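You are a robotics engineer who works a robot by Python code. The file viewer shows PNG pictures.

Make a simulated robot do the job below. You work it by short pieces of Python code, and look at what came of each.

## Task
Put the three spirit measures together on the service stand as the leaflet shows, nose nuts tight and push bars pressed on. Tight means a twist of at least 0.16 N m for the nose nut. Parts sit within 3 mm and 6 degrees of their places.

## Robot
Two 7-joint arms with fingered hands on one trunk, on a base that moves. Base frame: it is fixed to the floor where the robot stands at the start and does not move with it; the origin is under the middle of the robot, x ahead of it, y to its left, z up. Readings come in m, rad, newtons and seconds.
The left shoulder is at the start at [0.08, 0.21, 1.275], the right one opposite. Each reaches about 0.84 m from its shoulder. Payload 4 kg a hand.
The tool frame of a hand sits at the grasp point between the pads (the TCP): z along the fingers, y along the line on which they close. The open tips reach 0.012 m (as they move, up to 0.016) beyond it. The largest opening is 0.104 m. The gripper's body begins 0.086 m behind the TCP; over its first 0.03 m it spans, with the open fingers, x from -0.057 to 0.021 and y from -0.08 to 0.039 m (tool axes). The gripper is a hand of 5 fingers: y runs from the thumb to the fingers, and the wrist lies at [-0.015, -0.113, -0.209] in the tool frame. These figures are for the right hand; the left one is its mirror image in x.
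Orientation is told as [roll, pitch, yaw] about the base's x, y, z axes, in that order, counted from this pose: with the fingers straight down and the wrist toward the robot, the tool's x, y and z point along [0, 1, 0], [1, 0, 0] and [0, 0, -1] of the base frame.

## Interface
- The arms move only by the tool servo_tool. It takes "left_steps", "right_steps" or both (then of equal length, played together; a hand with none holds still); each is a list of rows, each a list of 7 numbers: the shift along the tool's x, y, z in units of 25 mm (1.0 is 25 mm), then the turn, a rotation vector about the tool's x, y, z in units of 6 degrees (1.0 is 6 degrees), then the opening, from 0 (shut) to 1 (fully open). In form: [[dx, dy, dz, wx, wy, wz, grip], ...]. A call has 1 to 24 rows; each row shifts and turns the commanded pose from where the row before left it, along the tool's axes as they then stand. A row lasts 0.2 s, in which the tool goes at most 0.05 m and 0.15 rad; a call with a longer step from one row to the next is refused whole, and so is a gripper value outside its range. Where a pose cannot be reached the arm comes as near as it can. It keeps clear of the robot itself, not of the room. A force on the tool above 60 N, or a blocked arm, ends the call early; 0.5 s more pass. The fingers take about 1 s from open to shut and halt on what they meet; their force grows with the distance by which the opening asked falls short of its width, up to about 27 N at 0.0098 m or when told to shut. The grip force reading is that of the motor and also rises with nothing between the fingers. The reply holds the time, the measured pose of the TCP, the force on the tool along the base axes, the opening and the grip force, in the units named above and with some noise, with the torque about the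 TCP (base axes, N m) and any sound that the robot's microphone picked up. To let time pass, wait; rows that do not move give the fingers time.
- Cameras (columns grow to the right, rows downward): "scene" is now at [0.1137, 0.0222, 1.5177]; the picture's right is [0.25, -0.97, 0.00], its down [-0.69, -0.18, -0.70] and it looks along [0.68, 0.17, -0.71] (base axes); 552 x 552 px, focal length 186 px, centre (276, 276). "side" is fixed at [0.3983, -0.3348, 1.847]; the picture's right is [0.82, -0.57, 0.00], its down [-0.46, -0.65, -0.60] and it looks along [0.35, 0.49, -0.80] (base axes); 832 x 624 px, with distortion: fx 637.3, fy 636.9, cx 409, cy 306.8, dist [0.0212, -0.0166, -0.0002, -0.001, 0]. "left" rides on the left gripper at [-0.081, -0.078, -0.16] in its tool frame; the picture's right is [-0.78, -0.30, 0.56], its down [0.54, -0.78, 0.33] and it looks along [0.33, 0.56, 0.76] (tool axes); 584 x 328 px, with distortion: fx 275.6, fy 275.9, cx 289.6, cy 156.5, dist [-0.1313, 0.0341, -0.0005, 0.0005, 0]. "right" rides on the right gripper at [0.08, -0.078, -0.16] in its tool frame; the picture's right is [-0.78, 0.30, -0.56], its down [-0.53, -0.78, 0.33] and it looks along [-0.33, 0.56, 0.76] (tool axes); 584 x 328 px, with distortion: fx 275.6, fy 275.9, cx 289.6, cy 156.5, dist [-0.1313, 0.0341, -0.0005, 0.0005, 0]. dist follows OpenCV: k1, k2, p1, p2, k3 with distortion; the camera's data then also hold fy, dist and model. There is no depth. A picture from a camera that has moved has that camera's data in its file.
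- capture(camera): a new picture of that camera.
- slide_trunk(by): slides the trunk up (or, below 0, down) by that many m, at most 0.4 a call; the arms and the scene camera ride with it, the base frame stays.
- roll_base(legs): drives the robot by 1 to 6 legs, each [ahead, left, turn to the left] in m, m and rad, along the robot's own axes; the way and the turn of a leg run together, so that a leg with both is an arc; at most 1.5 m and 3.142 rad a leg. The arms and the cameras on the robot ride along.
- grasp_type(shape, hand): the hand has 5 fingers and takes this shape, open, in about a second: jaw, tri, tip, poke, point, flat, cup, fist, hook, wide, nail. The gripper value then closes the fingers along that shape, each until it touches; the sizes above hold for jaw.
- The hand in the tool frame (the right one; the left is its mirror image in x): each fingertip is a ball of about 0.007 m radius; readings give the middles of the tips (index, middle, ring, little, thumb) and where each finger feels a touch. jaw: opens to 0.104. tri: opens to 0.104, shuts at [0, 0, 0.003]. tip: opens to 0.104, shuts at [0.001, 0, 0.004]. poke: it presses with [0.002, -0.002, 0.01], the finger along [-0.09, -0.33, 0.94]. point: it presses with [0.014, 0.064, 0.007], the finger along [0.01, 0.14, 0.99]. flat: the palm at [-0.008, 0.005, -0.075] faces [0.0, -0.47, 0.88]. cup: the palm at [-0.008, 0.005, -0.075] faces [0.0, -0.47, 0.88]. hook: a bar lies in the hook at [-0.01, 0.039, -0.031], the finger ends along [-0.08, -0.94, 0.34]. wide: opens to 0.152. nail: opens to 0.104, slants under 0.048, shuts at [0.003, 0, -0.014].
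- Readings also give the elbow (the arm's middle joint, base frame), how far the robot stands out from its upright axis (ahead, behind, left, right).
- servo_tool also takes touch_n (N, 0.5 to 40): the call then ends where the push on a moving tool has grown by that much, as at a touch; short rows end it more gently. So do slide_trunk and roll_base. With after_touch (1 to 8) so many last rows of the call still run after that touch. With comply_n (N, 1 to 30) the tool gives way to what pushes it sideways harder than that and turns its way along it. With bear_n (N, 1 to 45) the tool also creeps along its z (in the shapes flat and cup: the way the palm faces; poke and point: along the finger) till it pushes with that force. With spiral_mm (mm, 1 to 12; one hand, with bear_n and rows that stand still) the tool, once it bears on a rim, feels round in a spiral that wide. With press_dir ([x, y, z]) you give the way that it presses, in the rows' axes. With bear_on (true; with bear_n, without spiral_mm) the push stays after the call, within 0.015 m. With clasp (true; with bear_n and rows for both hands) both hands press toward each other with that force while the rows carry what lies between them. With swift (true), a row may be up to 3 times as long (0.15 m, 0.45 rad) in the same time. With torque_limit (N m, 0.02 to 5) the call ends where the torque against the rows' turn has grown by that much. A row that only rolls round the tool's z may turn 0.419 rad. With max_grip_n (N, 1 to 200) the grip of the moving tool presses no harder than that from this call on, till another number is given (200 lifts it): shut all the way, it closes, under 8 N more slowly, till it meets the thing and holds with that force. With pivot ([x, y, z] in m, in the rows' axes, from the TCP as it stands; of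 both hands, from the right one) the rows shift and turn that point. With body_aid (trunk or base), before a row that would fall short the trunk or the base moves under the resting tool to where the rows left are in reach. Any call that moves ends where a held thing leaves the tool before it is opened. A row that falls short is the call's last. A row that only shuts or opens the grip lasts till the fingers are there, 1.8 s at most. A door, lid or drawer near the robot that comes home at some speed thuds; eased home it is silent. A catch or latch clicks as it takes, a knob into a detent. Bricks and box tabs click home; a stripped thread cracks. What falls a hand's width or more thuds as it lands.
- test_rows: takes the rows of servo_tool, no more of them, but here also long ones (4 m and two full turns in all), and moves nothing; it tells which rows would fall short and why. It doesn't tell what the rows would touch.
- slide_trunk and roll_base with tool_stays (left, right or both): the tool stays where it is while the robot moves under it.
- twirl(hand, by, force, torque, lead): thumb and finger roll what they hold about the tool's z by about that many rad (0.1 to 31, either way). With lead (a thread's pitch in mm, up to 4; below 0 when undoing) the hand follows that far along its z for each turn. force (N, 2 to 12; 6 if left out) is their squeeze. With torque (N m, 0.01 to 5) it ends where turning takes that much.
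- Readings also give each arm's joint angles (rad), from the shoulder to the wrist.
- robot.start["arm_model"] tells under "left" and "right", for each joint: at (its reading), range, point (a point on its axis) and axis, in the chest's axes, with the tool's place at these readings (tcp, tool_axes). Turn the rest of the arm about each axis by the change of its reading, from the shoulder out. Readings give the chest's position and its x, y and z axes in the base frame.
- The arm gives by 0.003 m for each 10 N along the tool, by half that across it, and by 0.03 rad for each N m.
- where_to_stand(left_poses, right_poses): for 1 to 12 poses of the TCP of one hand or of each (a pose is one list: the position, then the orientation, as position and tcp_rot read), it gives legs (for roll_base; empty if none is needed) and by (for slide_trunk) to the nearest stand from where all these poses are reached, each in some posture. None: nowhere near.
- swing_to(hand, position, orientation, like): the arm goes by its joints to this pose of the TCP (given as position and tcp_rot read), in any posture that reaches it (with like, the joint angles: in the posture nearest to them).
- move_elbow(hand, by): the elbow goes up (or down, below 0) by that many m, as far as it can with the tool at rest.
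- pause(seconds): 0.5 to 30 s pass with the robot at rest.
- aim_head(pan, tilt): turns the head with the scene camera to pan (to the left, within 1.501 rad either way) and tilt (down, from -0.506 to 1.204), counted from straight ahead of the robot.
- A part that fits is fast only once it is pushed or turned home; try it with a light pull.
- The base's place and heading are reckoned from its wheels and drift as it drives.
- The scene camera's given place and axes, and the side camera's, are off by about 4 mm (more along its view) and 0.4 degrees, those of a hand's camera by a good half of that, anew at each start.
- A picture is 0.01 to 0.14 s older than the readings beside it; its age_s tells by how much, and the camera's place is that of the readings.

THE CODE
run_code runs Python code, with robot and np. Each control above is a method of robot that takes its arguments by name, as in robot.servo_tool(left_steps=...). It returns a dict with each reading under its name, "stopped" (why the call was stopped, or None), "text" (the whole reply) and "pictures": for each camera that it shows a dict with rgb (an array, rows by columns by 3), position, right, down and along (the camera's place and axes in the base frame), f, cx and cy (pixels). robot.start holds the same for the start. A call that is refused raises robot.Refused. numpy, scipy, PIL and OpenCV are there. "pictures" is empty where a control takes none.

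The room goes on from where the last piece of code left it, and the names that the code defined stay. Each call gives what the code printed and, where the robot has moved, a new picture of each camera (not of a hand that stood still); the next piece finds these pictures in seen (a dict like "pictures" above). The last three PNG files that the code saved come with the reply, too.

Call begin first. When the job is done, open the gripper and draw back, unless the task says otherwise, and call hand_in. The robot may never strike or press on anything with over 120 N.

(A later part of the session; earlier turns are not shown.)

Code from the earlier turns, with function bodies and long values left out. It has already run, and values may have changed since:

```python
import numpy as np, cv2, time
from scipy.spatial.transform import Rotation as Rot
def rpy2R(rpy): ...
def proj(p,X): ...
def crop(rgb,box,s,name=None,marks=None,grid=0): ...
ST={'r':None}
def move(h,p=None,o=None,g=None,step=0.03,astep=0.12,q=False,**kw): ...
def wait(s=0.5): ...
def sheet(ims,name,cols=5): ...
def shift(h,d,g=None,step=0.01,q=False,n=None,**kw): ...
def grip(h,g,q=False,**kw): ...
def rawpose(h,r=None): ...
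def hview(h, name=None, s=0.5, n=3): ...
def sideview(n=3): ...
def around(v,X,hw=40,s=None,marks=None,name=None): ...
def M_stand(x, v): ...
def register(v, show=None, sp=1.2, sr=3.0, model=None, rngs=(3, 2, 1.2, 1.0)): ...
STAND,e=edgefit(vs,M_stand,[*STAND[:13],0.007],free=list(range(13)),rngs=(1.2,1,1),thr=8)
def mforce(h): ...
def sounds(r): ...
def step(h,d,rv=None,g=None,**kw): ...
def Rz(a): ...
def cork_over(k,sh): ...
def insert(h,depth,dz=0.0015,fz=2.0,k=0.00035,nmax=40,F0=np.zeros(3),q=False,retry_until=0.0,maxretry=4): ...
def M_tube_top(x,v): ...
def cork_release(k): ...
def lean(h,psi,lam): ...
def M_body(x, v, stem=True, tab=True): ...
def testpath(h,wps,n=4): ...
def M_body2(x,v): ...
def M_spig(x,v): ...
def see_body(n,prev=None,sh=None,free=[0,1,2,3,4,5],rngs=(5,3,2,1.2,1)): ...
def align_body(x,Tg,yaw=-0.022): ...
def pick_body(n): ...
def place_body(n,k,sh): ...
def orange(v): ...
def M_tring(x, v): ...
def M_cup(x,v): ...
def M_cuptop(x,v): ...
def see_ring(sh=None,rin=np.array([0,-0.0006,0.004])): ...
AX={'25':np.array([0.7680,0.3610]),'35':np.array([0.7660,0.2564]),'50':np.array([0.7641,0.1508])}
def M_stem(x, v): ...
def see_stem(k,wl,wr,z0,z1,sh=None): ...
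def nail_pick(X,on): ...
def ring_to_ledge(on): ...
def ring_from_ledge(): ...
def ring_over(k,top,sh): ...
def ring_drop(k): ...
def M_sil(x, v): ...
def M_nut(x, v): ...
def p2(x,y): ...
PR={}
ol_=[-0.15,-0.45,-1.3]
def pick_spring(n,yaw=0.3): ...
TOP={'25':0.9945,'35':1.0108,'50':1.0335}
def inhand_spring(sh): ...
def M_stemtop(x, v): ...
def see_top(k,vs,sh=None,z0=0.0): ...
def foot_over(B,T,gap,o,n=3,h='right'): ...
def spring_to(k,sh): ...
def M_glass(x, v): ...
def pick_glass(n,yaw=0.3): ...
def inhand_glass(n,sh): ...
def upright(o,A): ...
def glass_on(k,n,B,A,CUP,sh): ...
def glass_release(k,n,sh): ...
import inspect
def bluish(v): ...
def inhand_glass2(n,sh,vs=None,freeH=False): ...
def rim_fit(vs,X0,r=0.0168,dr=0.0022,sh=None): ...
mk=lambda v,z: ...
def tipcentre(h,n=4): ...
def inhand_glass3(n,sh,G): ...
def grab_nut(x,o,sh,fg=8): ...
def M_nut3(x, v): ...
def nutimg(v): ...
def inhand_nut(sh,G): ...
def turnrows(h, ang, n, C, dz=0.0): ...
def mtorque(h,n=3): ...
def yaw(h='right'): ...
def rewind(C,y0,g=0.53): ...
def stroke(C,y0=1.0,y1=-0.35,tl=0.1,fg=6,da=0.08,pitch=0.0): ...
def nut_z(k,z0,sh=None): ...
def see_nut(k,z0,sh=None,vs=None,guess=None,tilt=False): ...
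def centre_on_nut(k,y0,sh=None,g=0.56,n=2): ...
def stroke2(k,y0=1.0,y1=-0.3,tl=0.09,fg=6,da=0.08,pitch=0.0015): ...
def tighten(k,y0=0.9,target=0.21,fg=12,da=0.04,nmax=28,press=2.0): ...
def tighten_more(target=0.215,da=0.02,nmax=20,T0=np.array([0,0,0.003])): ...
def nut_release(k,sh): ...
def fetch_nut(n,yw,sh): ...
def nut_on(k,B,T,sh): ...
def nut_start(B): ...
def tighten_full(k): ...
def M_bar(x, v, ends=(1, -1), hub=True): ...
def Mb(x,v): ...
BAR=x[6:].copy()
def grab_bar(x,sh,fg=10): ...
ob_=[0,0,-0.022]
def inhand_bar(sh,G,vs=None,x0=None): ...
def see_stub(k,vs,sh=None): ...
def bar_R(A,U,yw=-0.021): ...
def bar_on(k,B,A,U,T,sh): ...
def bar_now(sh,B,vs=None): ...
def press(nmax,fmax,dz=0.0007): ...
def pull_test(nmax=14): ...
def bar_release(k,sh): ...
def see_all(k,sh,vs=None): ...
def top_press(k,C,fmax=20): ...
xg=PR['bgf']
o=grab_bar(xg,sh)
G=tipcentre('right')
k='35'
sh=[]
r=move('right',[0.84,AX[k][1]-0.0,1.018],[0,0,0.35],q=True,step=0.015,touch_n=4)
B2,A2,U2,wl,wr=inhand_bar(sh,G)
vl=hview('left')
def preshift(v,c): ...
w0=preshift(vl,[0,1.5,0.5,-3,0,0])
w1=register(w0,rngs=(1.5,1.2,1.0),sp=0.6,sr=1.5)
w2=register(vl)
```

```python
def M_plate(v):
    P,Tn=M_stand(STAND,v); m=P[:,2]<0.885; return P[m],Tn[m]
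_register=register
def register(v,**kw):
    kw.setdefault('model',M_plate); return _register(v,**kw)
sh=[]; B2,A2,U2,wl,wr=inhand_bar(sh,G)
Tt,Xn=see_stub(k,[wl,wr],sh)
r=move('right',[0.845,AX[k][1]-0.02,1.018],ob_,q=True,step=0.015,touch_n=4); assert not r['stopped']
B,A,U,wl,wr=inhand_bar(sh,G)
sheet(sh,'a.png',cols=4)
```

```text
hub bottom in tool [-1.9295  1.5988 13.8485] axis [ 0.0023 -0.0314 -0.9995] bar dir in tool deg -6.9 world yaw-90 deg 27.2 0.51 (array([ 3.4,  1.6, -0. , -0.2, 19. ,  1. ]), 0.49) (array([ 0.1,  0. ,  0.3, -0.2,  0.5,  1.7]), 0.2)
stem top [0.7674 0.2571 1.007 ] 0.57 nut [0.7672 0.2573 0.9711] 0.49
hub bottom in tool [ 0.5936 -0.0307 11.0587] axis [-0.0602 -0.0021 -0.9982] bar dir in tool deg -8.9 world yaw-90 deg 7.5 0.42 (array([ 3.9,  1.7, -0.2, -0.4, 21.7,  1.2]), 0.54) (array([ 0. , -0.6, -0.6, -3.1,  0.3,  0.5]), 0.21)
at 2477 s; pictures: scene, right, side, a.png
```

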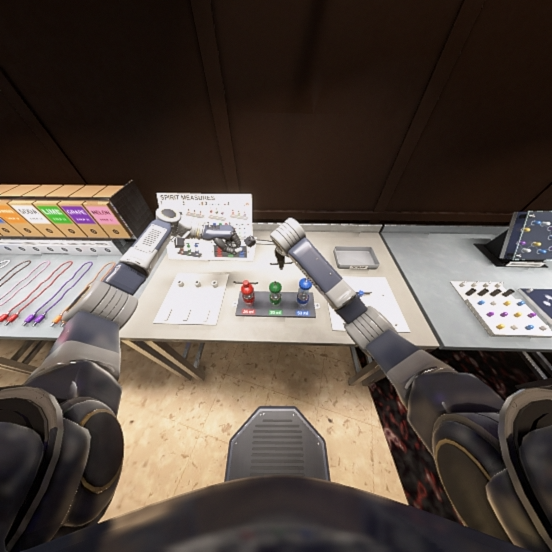

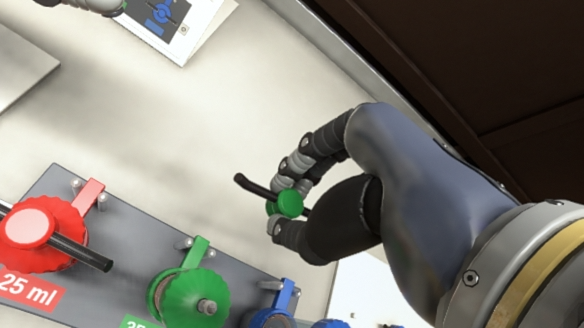

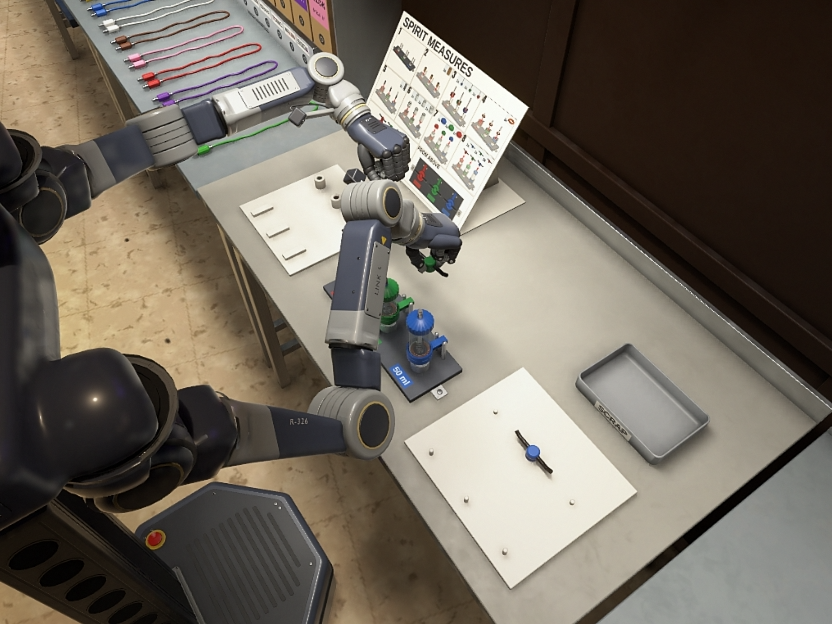

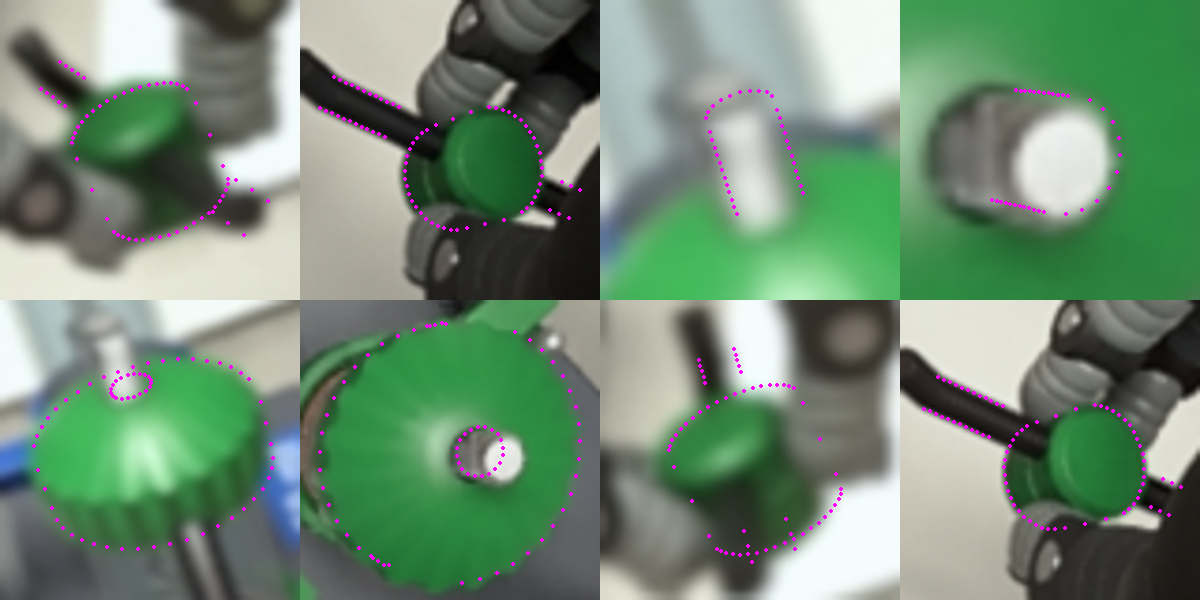

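```python
def both(s=0.6):
    vl=_register(preshift(hview('left',s=s),[0,1.5,0.5,-3,0,0]),rngs=(1.5,1.2,1.0),sp=0.5,sr=1.2,model=M_plate)
    vr=register(hview('right',s=0)); return vl,vr
sh=[]; B,A,U,wl,wr=inhand_bar(sh,G)
r=move('right',[0.84,AX[k][1]-0.0,1.018],[0,0,0.35],q=True,step=0.015,touch_n=4); assert not r['stopped']
B2,A2,U2,wl,wr=inhand_bar(sh,G)
Tt,Xn=see_stub(k,[wl,wr],sh)
sheet(sh,'a.png',cols=4)
```

```text
hub bottom in tool [ 0.0524 -0.0241 11.1482] axis [-0.0037 -0.0199 -0.9998] bar dir in tool deg -6.7 world yaw-90 deg 5.4 0.39 (array([ 0. ,  0.4,  0.6, -0.2,  1.4,  0.8]), 0.41) (array([ 0.1, -0.6, -0.6, -2.9,  0.3,  0.7]), 0.21)
hub bottom in tool [-0.1482 -0.0358 12.0607] axis [-0.0034 -0.0175 -0.9998] bar dir in tool deg -4.8 world yaw-90 deg 24.8 0.4 (array([ 0. ,  0.3,  0.5, -0. ,  1.3,  0.7]), 0.41) (array([ 0.4,  0.1, -0.3, -0.3,  0.2, -0.9]), 0.21)
stem top [0.7659 0.258  1.0109] 0.49 nut [0.7663 0.2575 0.9713] 0.49
at 2480 s; pictures: scene, right, side, a.png
```

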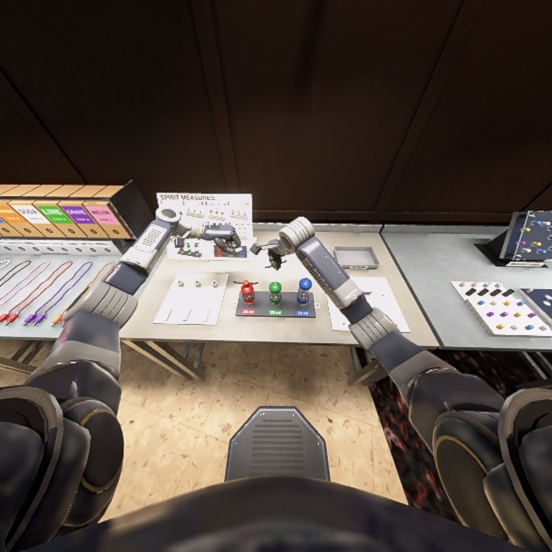

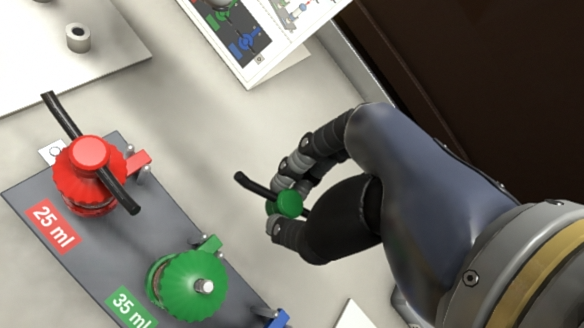

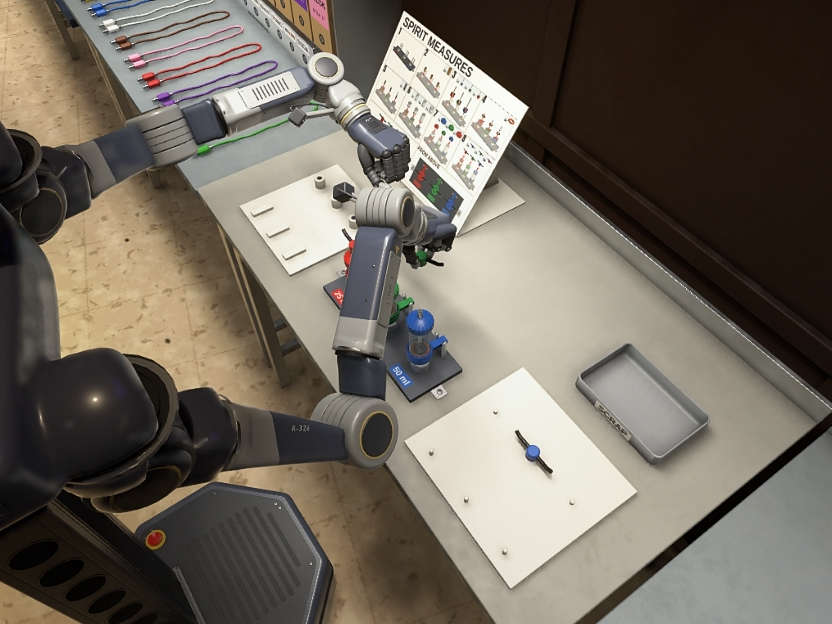

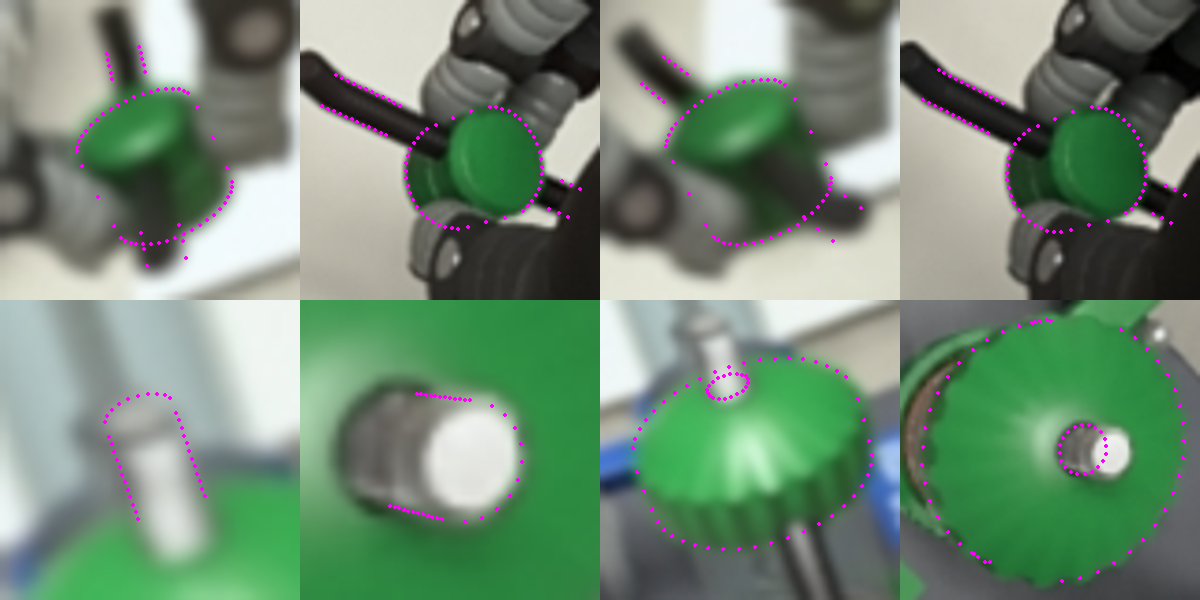

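```python
Bb=np.array([0.0,0.0,0.0116]); Ab=np.array([-0.004,-0.019,-1]); Ub=np.array([np.cos(np.radians(-5.8)),np.sin(np.radians(-5.8)),0])
T=np.array([0.7661,0.2579,1.011])
sh=[]; b=bar_on(k,Bb,Ab,Ub,T,sh); sheet(sh,'a.png',cols=4)
sh=[]; x=bar_now(sh,Bb); sheet(sh,'b.png')
```

```text
rpy [-0.004   0.019  -0.1223]
  off [ 0.1  0.7 -1.6] (array([ 0.1, -0.4, -0.9, -1. ,  0.2,  2.7]), 0.22)
  off [ 0.  -0.2 -0.1] (array([ 0.2, -0.1, -0.8, -0.8, -0.2,  2.1]), 0.22)
0 done 0.0 z 1.0262 F [-0.2 -0.2  0.1]
1 done 1.0 z 1.0264 F [ 0.5 -0.  -0.1]
2 done 2.0 z 1.0246 F [-0.   0.1 -0.3]
3 done 3.0 z 1.0236 F [-0.  -0.3  0.1]
4 done 4.0 z 1.0216 F [ 0.1  0.3 -0.2]
5 done 5.0 z 1.0213 F [0.  0.4 0.3]
6 done 6.0 z 1.0203 F [0.3 0.2 0.1]
7 done 7.0 z 1.0195 F [ 0.4 -0.   0.2]
8 done 8.0 z 1.0188 F [ 0.2 -0.   0. ]
9 done 9.0 z 1.0182 F [-0.1  0.2  0. ]
10 done 10.0 z 1.0158 F [-0.  -0.2  0.1]
11 done 11.0 z 1.0160 F [0.1 0.3 0. ]
12 done 12.0 z 1.0161 F [-0.2 -0.3  0.1]
13 done 13.0 z 1.0139 F [0.4 0.1 1.1]
   >> ['heard: snap']
14 done 14.0 z 1.0141 F [ 0.2 -0.2  3.6]
('force', 0.014000000000000005)
hub bottom [0.7661 0.2578 1.0012] depth 9.815466950065188 [-0.04 -0.05  3.37]
bar [0.7666 0.2573 1.0019] yaw err deg 0.3 0.38 in tool [-0.3729  0.5007 10.8475]
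at 2502 s; pictures: scene, right, side, a.png, b.png
```

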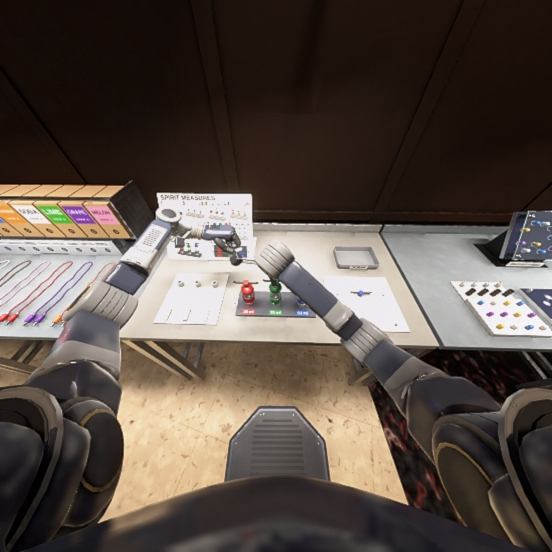

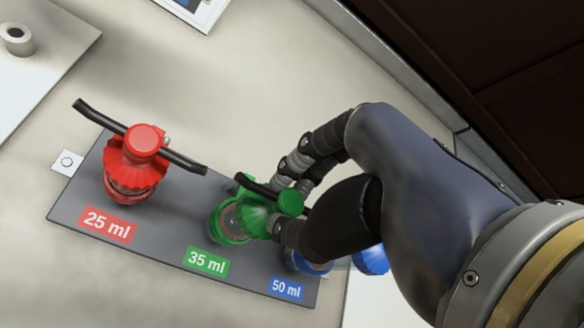

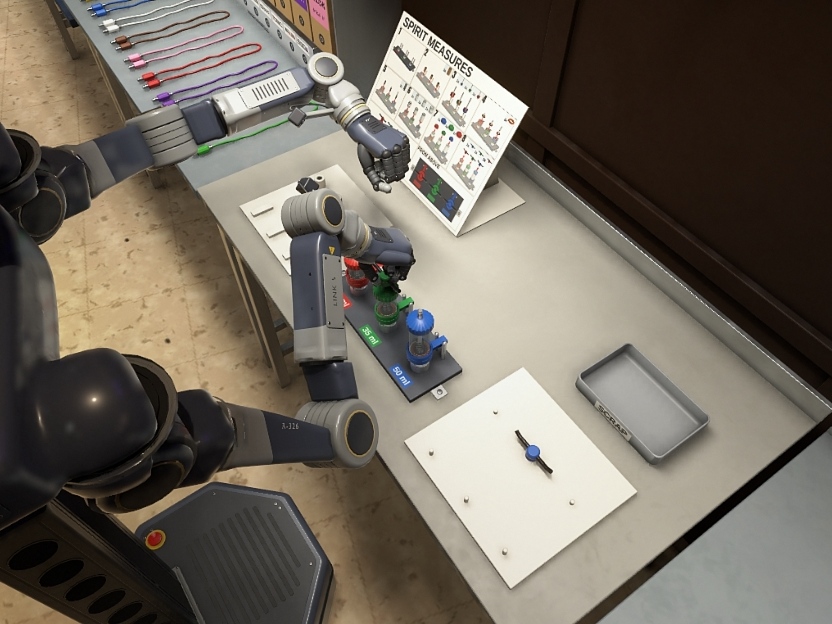

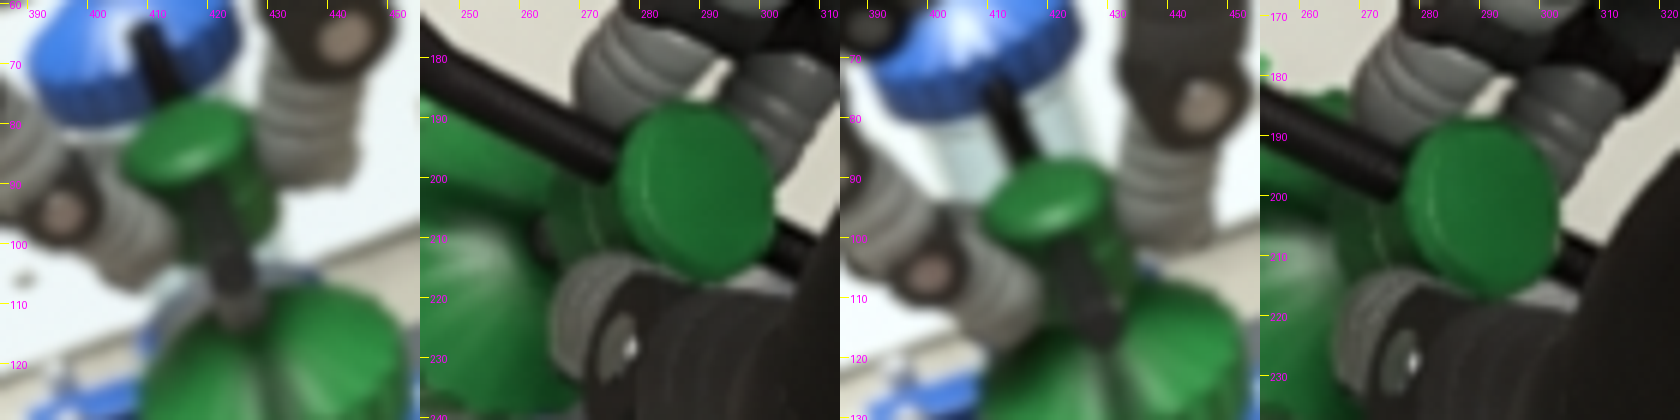

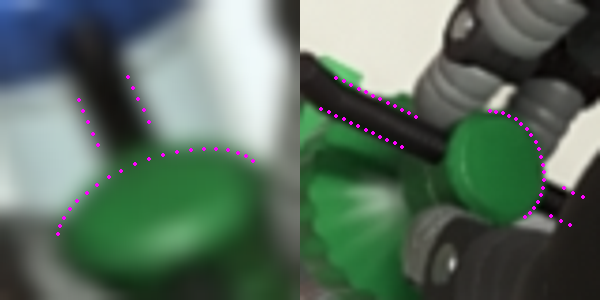

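```python
r=grip('right',0.0,max_grip_n=16,q=True); print(sounds(r))
press(5,8)
pull_test()
sh=[]; wl,wr=bar_release(k,sh); sheet(sh,'b.png',cols=6)
sheet([around(v,T-[0,0,0.03],80,s=4) for v in(wl,wr)]+[around(sideview(),T-[0,0,0.03],32,s=10)],'a.png')
```

```text
[]
0 z 1.0141 F [-0.2  0.3  3.3] T [0.01, -0.03, 0.0] w 0.0117 touch z [[0.0063, 0.0083, 0.0038], [-0.0082, 0.0087, 0.0027], None, None, [-0.0009, -0.0106, 0.002]] []
1 z 1.0144 F [ 0.1 -0.   4.5] T [0.03, -0.08, 0.01] w 0.0117 touch z [[0.0062, 0.0082, 0.0042], [-0.0081, 0.0091, 0.004], None, None, [-0.0011, -0.0092, 0.0022]] []
2 z 1.0141 F [ 0.4 -0.   6.1] T [0.01, -0.03, -0.02] w 0.0117 touch z [[0.0059, 0.0085, 0.0041], [-0.0085, 0.009, 0.0028], None, None, [-0.0022, -0.01, 0.0016]] []
3 z 1.0141 F [ 0.4 -0.2  6.8] T [-0.01, -0.05, 0.0] w 0.0117 touch z [[0.0057, 0.0085, 0.0043], [-0.0081, 0.0088, 0.0027], None, None, [-0.0023, -0.0096, 0.0018]] []
4 z 1.0139 F [0.2 0.  8.4] T [-0.01, -0.05, 0.02] w 0.0117 touch z [[0.0058, 0.007, 0.0031], [-0.0078, 0.0092, 0.0027], None, None, [-0.002, -0.0102, 0.0017]] []
up 0 z 1.0130 [ 0.42 -0.04  6.96]
up 1 z 1.0130 [0.22 0.24 6.88]
up 2 z 1.0130 [0.4  0.01 5.34]
up 3 z 1.0132 [0.09 0.21 3.27]
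up 4 z 1.0143 [0.21 0.03 1.78]
up 5 z 1.0143 [ 0.91 -0.15  1.75]
up 6 z 1.0147 [ 0.09  0.12 -0.32]
up 7 z 1.0147 [ 0.16  0.   -0.54]
up 8 z 1.0164 [ 0.34  0.16 -1.27]
up 9 z 1.0173 [-0.04 -0.1  -1.1 ]
up 10 z 1.0173 [ 0.05  0.08 -1.44]
dn 0 z 1.0173 [ 0.18 -0.01 -1.2 ]
dn 1 z 1.0164 [ 0.8  -0.01 -1.39]
dn 2 z 1.0164 [ 0.14  0.37 -0.77]
dn 3 z 1.0141 [-0.12 -0.11 -0.86]
dn 4 z 1.0148 [ 0.02 -0.4  -0.88]
dn 5 z 1.0136 [ 0.13 -0.03 -0.11]
dn 6 z 1.0136 [ 0.17 -0.11  0.02]
dn 7 z 1.0133 [0.31 0.08 1.74]
[]
bar [0.7651 0.2555 1.0016] yaw err deg 1.8 0.32
nut [0.7652 0.2555 0.9706] 0.36
cup [0.7649 0.2562 0.9245] 0.29 socket [0.766  0.2562 0.891 ]
at 2538 s; pictures: scene, right, side, b.png, a.png
```

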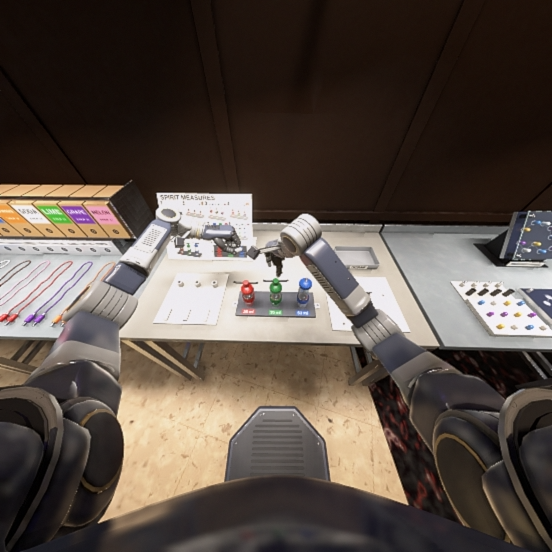

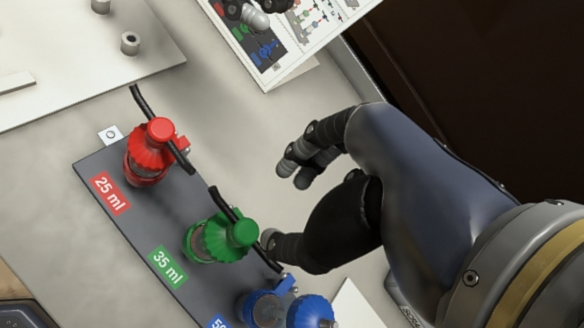

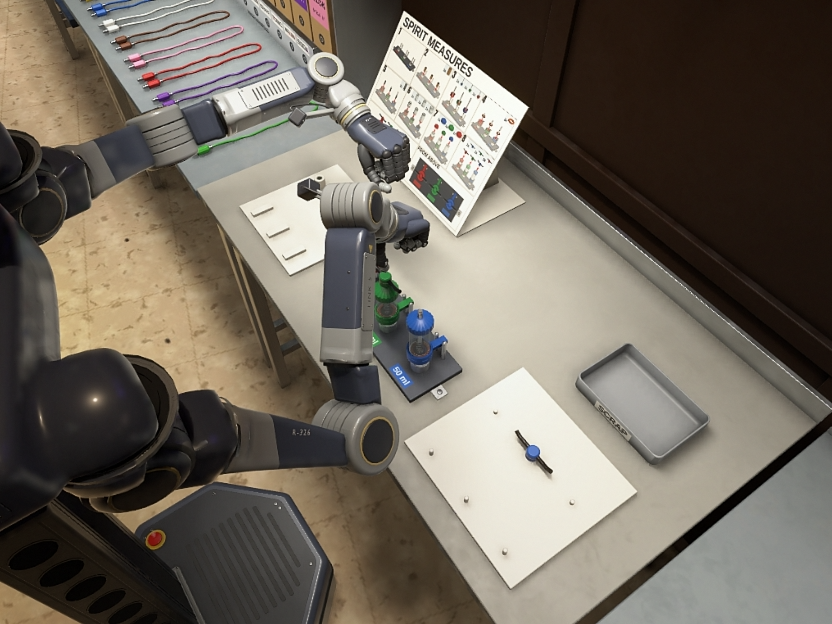

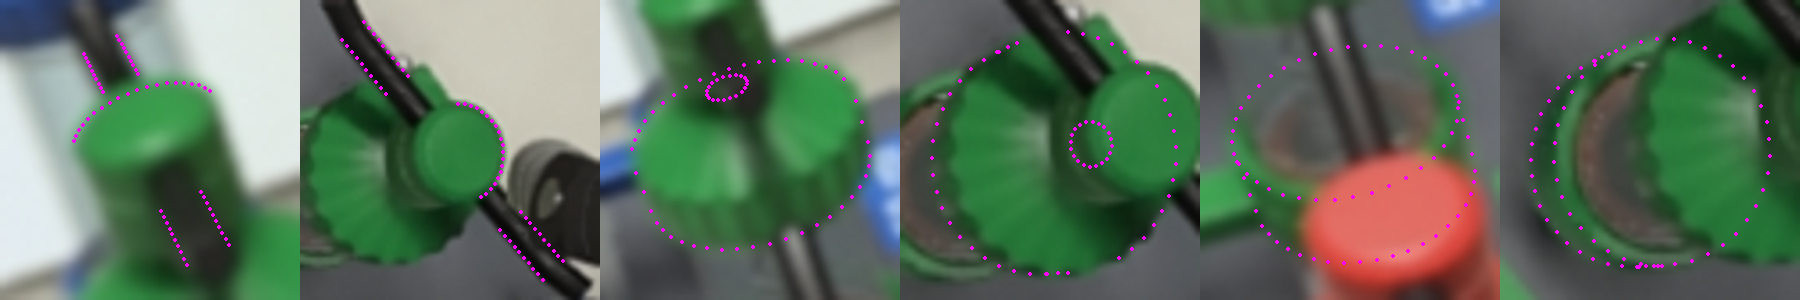

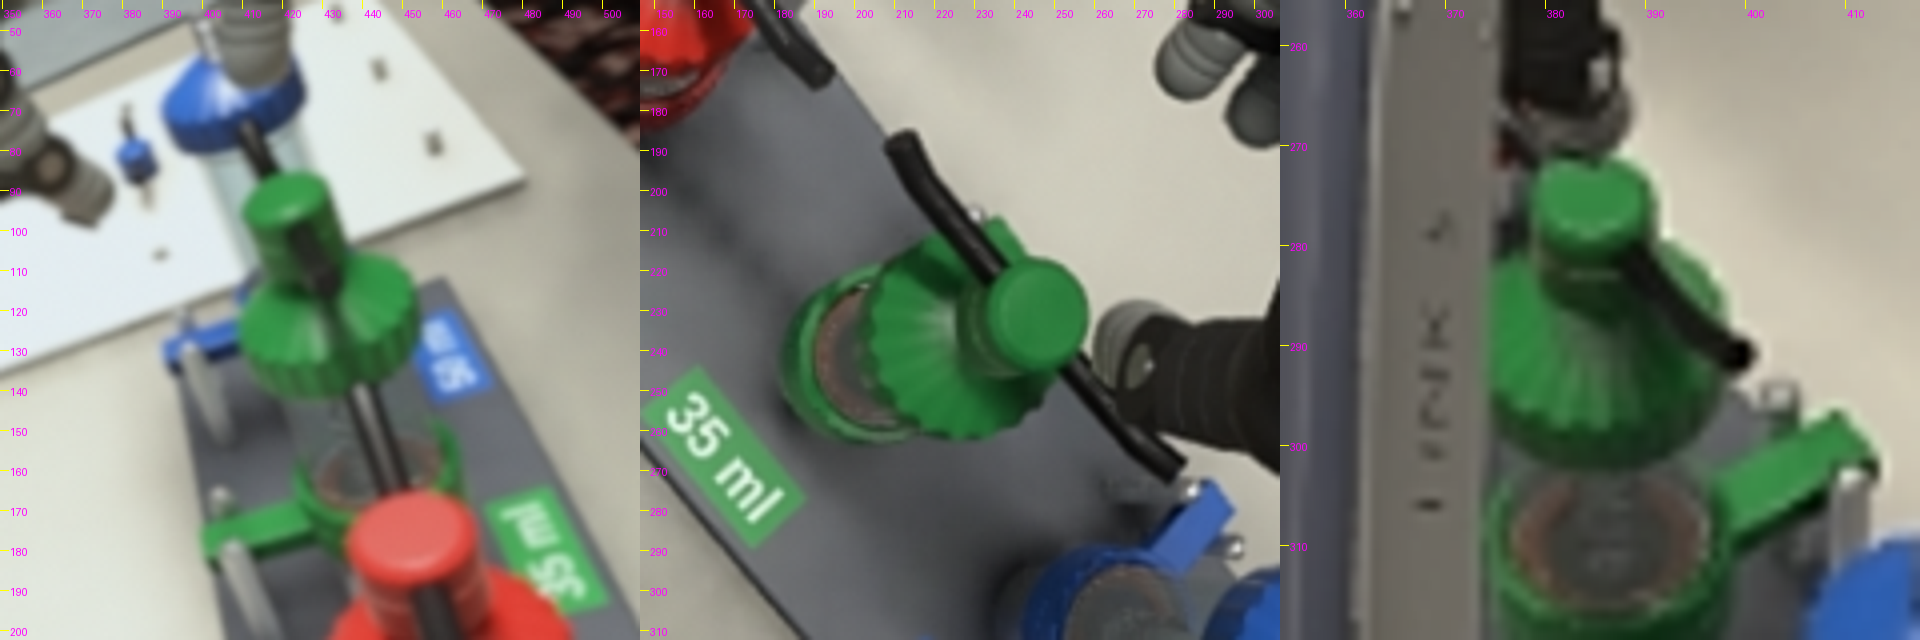

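```python
r=move('right',[0.80,0.256,1.09],ob_,g=0.33,q=True,step=0.012); assert not r['stopped']
r=move('right',[0.82,0.0,1.085],ob_,q=True,step=0.025); assert not r['stopped']
r=move('left',[0.875,0.39,1.07],ol_,q=True,step=0.02)
r=move('left',[0.875,0.285,1.065],ol_,q=True,step=0.02); print(r['stopped'])
xb=PR['bb_f']
r=move('right',[xb[0],xb[1],0.99],ob_,q=True,step=0.02); assert not r['stopped']
sh=[]; o=grab_bar(xb,sh); G=tipcentre('right'); sheet(sh,'b.png')
k='50'
r=move('right',[0.82,-0.09,1.0],o,q=True,step=0.02); assert not r['stopped']
r=move('right',[0.845,0.0,1.05],ob_,q=True,step=0.02); assert not r['stopped']
r=move('right',[0.845,AX[k][1]-0.02,1.04],ob_,q=True,step=0.015,touch_n=4); assert not r['stopped']
sh=[]; B,A,U,wl,wr=inhand_bar(sh,G)
r=move('right',[0.84,AX[k][1]-0.0,1.04],[0,0,0.35],q=True,step=0.015,touch_n=4); assert not r['stopped']
B2,A2,U2,wl,wr=inhand_bar(sh,G)
Tt,Xn=see_stub(k,[wl,wr],sh)
sheet(sh,'a.png',cols=4)
```

```text
None
fine right 2 err mm [-0.05  0.19 -0.16] mrad [-1.4 -0.2 -0.5] raw [-0.2  0.8 -0.7] F [0.7, 0.3, 0.5]
[ 0.8138 -0.0954  0.8685  0.      0.      0.1549] 0.29 psi -0.024947411273972486
in tool [-0.2627 -0.4799  7.5613] yaw 1.5492996910166656 0.33
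0 raw [ 0.8151 -0.0944  0.8852] F [ 0.24 -0.05 -0.36] T [-0.04, 0.0, 0.02] w 0.0347 [] 
1 raw [ 0.815  -0.0944  0.8824] F [-0.44 -0.42  0.23] T [0.0, 0.03, 0.02] w 0.0347 [] 
2 raw [ 0.8157 -0.0956  0.8818] F [ 0.37 -0.01  0.21] T [-0.02, -0.01, -0.01] w 0.0347 [] 
3 raw [ 0.8139 -0.0945  0.8795] F [-0.05 -0.3   0.16] T [-0.02, -0.02, 0.02] w 0.0347 [] 
right t 2559.0 p [0.8141, -0.0943, 0.8797] rot [0.006, 0.001, -0.023] F [1.6, 0.3, 0.1] T [0.02, 0.0, 0.02] w 0.015 gf 4.9 stop None
    right joints allow a turn about the tool's z of: [2.443, -1.571] | right_mean force: [0.16, 0.02, 0.19] | right_touch: [[0.0054, 0.0065, 0.003], -, -, -, -]
   tips [[9.4, 11.4, 5.4], [-8.6, 15.2, 2.9], [-24.9, -6.6, -55.2], [-36.0, -7.9, -61.9], [-0.2, -18.7, 3.5]]
[-0.16 -0.16 -0.34] 0.0158
[-0.11 -0.04 -0.48] 0.0157
[ 0.03 -0.2  -0.19] 0.0156
tips [[8.2, 11.7, 3.6], [-8.9, 13.4, 3.3], [0.5, -16.0, 3.2]] centre [-1.6 -0.5 15.7]
hub bottom in tool [-1.245  -0.2478  8.7795] axis [ 0.0025  0.0141 -0.9999] bar dir in tool deg 2.3 world yaw-90 deg -3.4 0.43 (array([-1.2, -1.1, -0. , -0.3,  0.7,  1.4]), 0.37) (array([ 0.3, -1. , -2.5, -0.1, -0.1,  2.4]), 0.27)
hub bottom in tool [-2.0227  0.3735  9.9456] axis [ 0.0329 -0.0247 -0.9992] bar dir in tool deg -8.7 world yaw-90 deg 28.8 0.53 (array([-1.2, -1.2, -0. , -0.3,  0.7,  1.3]), 0.38) (array([ 0.7, -0.2, -0.4,  0.4, -0.1,  0.4]), 0.16)
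stem top [0.7644 0.1529 1.0334] 0.46 nut [0.7644 0.153  0.9954] 0.52
at 2579 s; pictures: scene, right, left, side, b.png, a.png
```

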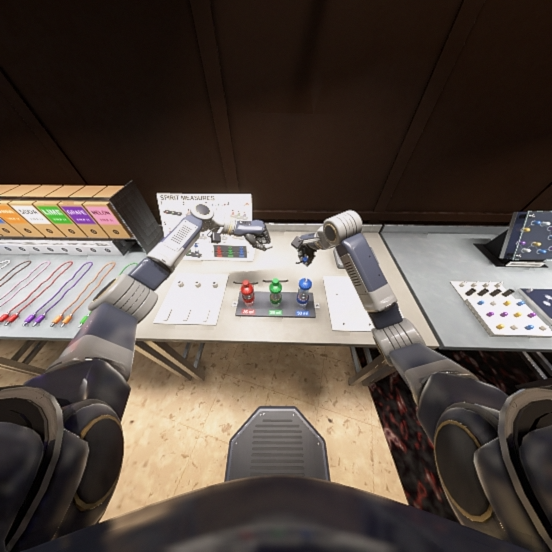

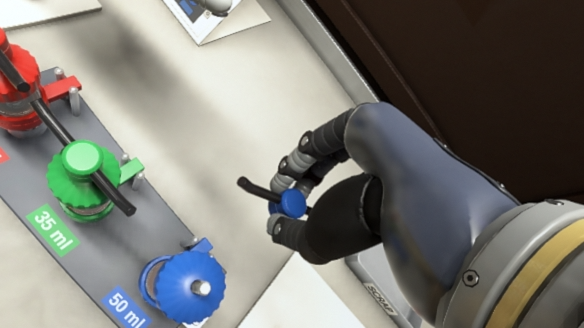

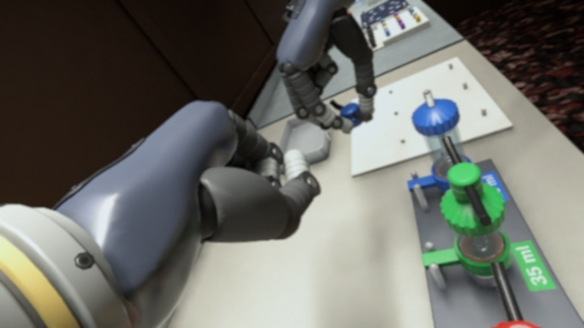

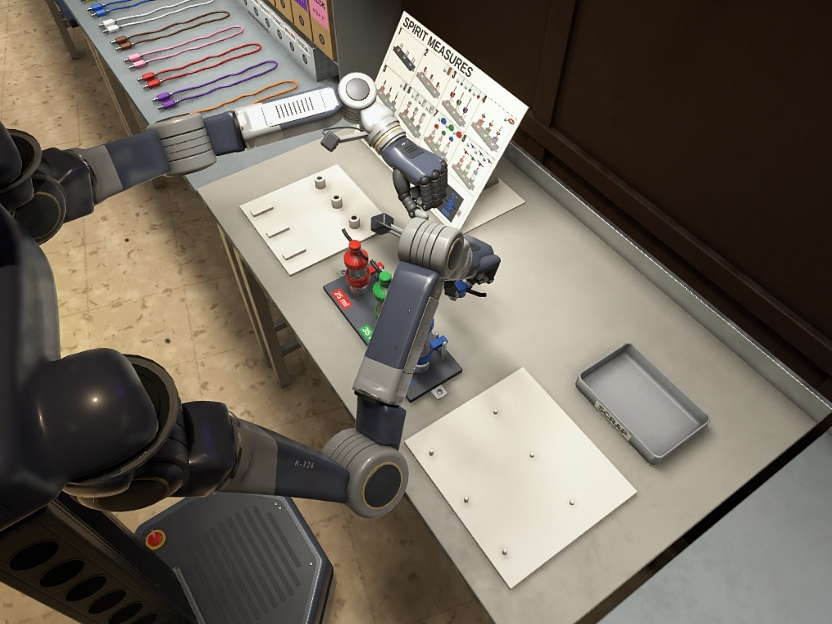

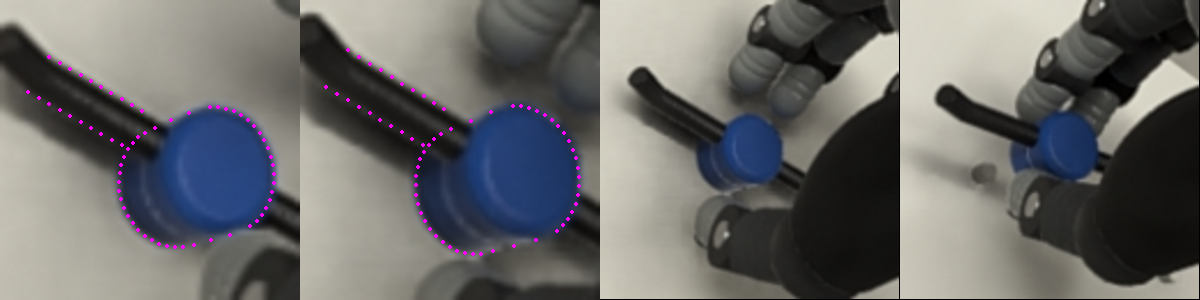

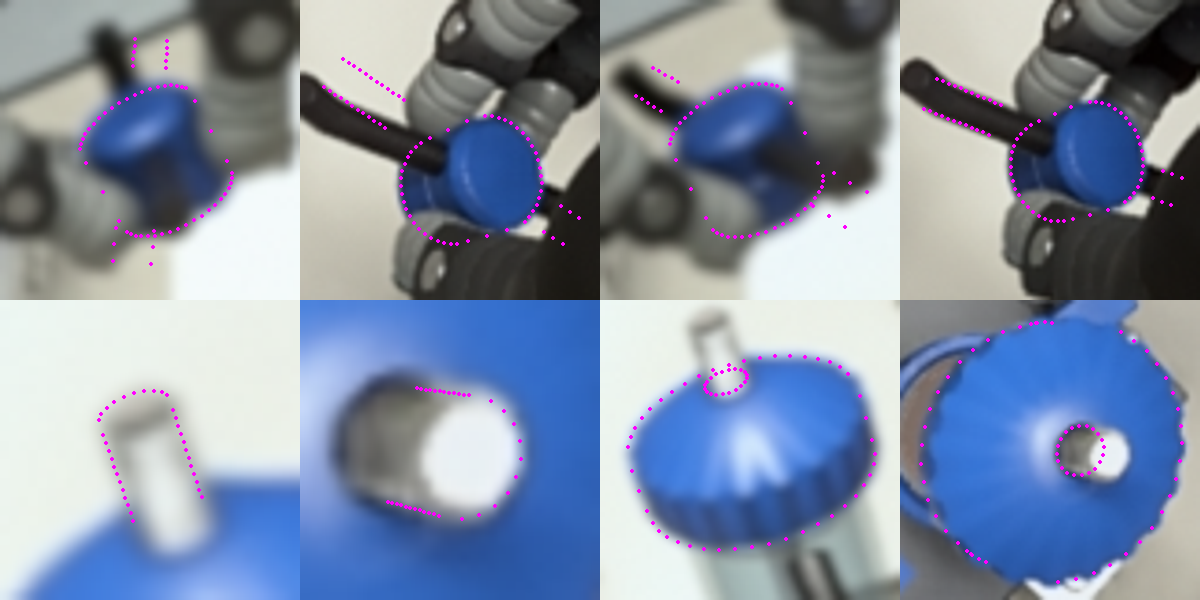

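```python
def refit(sh,B0,du):
    vs=both(); p,R=vs[1]['tcp']; u=R@[np.cos(np.radians(du)),np.sin(np.radians(du)),0]
    x0=np.array([*(p+R@B0),0,0,np.arctan2(u[1],u[0])/10,*BAR])
    return inhand_bar(sh,G,vs,x0)
sh=[]; B0=np.array([-0.0017,0,0.0095]); out=[]
out.append(refit(sh,B0,-11))
r=move('right',[0.845,AX[k][1]-0.0,1.03],[0,0,-0.2],q=True,step=0.015,touch_n=4); assert not r['stopped']
out.append(refit(sh,B0,-11))
r=move('right',[0.845,AX[k][1]-0.0,1.03],[0,0,0.7],q=True,step=0.015,touch_n=4); assert not r['stopped']
out.append(refit(sh,B0,-11))
sheet(sh,'a.png',cols=6)
```

```text
hub bottom in tool [-1.3267  0.1858  9.7822] axis [-0.0277  0.0008 -0.9996] bar dir in tool deg -10.9 world yaw-90 deg 31.0 0.45 (array([-1.2, -1.2, -0.1, -0.3,  0.6,  1.3]), 0.38) (array([ 0.7, -0.1, -0.5,  0.5, -0.3,  0.6]), 0.17)
hub bottom in tool [-1.7944  0.0549  9.9078] axis [ 0.0012 -0.0013 -1.    ] bar dir in tool deg -9.4 world yaw-90 deg -2.0 0.46 (array([-1.2, -1. , -0. , -0.3,  0.7,  1.4]), 0.38) (array([-0.4, -1.5, -0.2,  0.1,  0.4,  1.3]), 0.2)
hub bottom in tool [-1.2723  0.0275  9.1228] axis [ 0.0002 -0.0012 -1.    ] bar dir in tool deg -10.4 world yaw-90 deg 50.5 0.4 (array([-1.2, -1.2, -0. , -0.3,  0.6,  1.5]), 0.38) (array([-0.1,  0.7, -0.6,  5. , -0.6,  0.1]), 0.29)
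at 2584 s; pictures: scene, right, side, a.png
```

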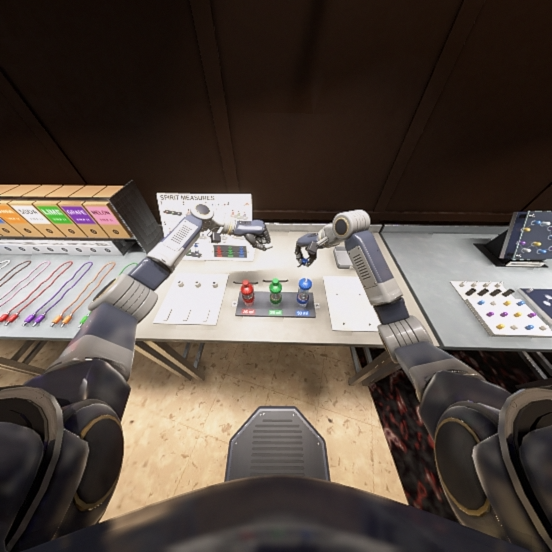

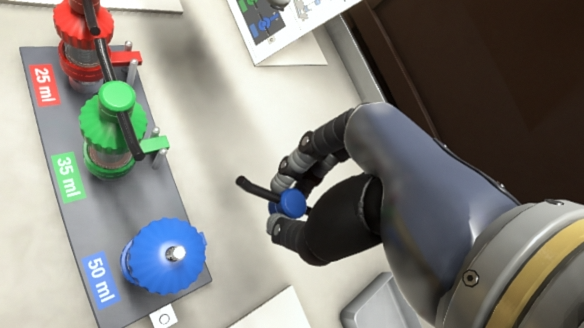

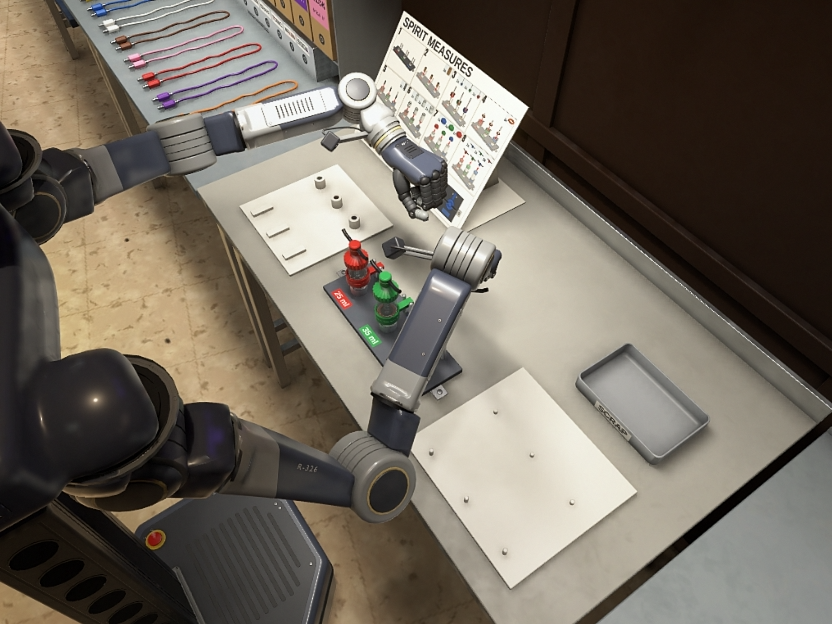

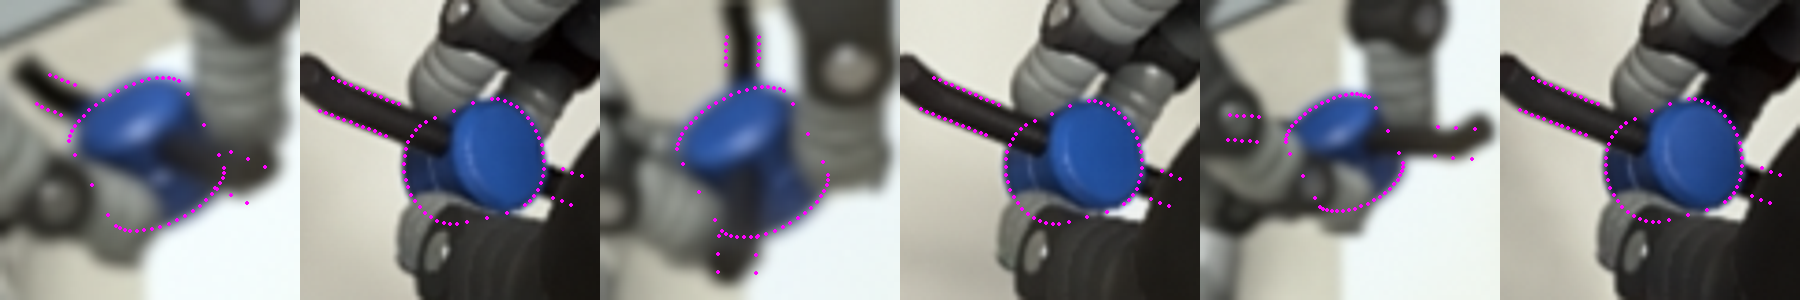

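```python
Bb=np.array([-0.0015,0.0001,0.0096]); Ab=np.array([-0.005,0.0,-1]); Ub=np.array([np.cos(np.radians(-10)),np.sin(np.radians(-10)),0])
T=np.array([0.7644,0.1529,1.0336])
move('right',[0.845,AX[k][1],1.06],[0,0,-0.19],q=True,step=0.015)
sh=[]; b=bar_on(k,Bb,Ab,Ub,T,sh); sheet(sh,'a.png',cols=4)
sh=[]; x=bar_now(sh,Bb); sheet(sh,'b.png')
```

```text
rpy [-0.005   0.     -0.1955]
  off [ 0.4  0.2 -1.4] (array([-0.4,  0. , -0.9, -0. , -0. ,  1.4]), 0.16)
  off [ 0.2 -0.1  0.2] (array([-0.6, -0. , -1. , -0.2, -0.2,  1.7]), 0.17)
0 done 0.0 z 1.0468 F [-0.1 -0.3 -0.1]
1 done 1.0 z 1.0459 F [ 0.  -0.1  0.3]
2 done 2.0 z 1.0443 F [-0.2 -0.3 -0.5]
3 done 3.0 z 1.0441 F [-0.1  0.1 -0.2]
4 done 4.0 z 1.0419 F [ 0.2 -0.4  0.1]
5 done 5.0 z 1.0416 F [-0.  -0.4  0. ]
6 done 6.0 z 1.0404 F [-0.3 -0.2  0.5]
7 done 7.0 z 1.0399 F [-0.1  0.2  0. ]
8 done 8.0 z 1.0384 F [-0.1  0.1  0.3]
9 done 9.0 z 1.0378 F [-0.1  0.1  0.2]
10 done 10.0 z 1.0369 F [-0.6 -0.2 -0.3]
11 done 11.0 z 1.0361 F [ 0.  -0.3 -0.2]
12 done 12.0 z 1.0346 F [-0.6 -0.3 -0.1]
13 done 13.0 z 1.0342 F [0.1 0.4 2.4]
('force', 0.013000000000000005)
hub bottom [0.7644 0.153  1.0244] depth 9.177035132755362 [ 0.14 -0.11  2.6 ]
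bar [0.7643 0.153  1.0257] yaw err deg 0.5 0.45 in tool [-1.501   0.0133  8.2861]
at 2608 s; pictures: scene, right, side, a.png, b.png
```

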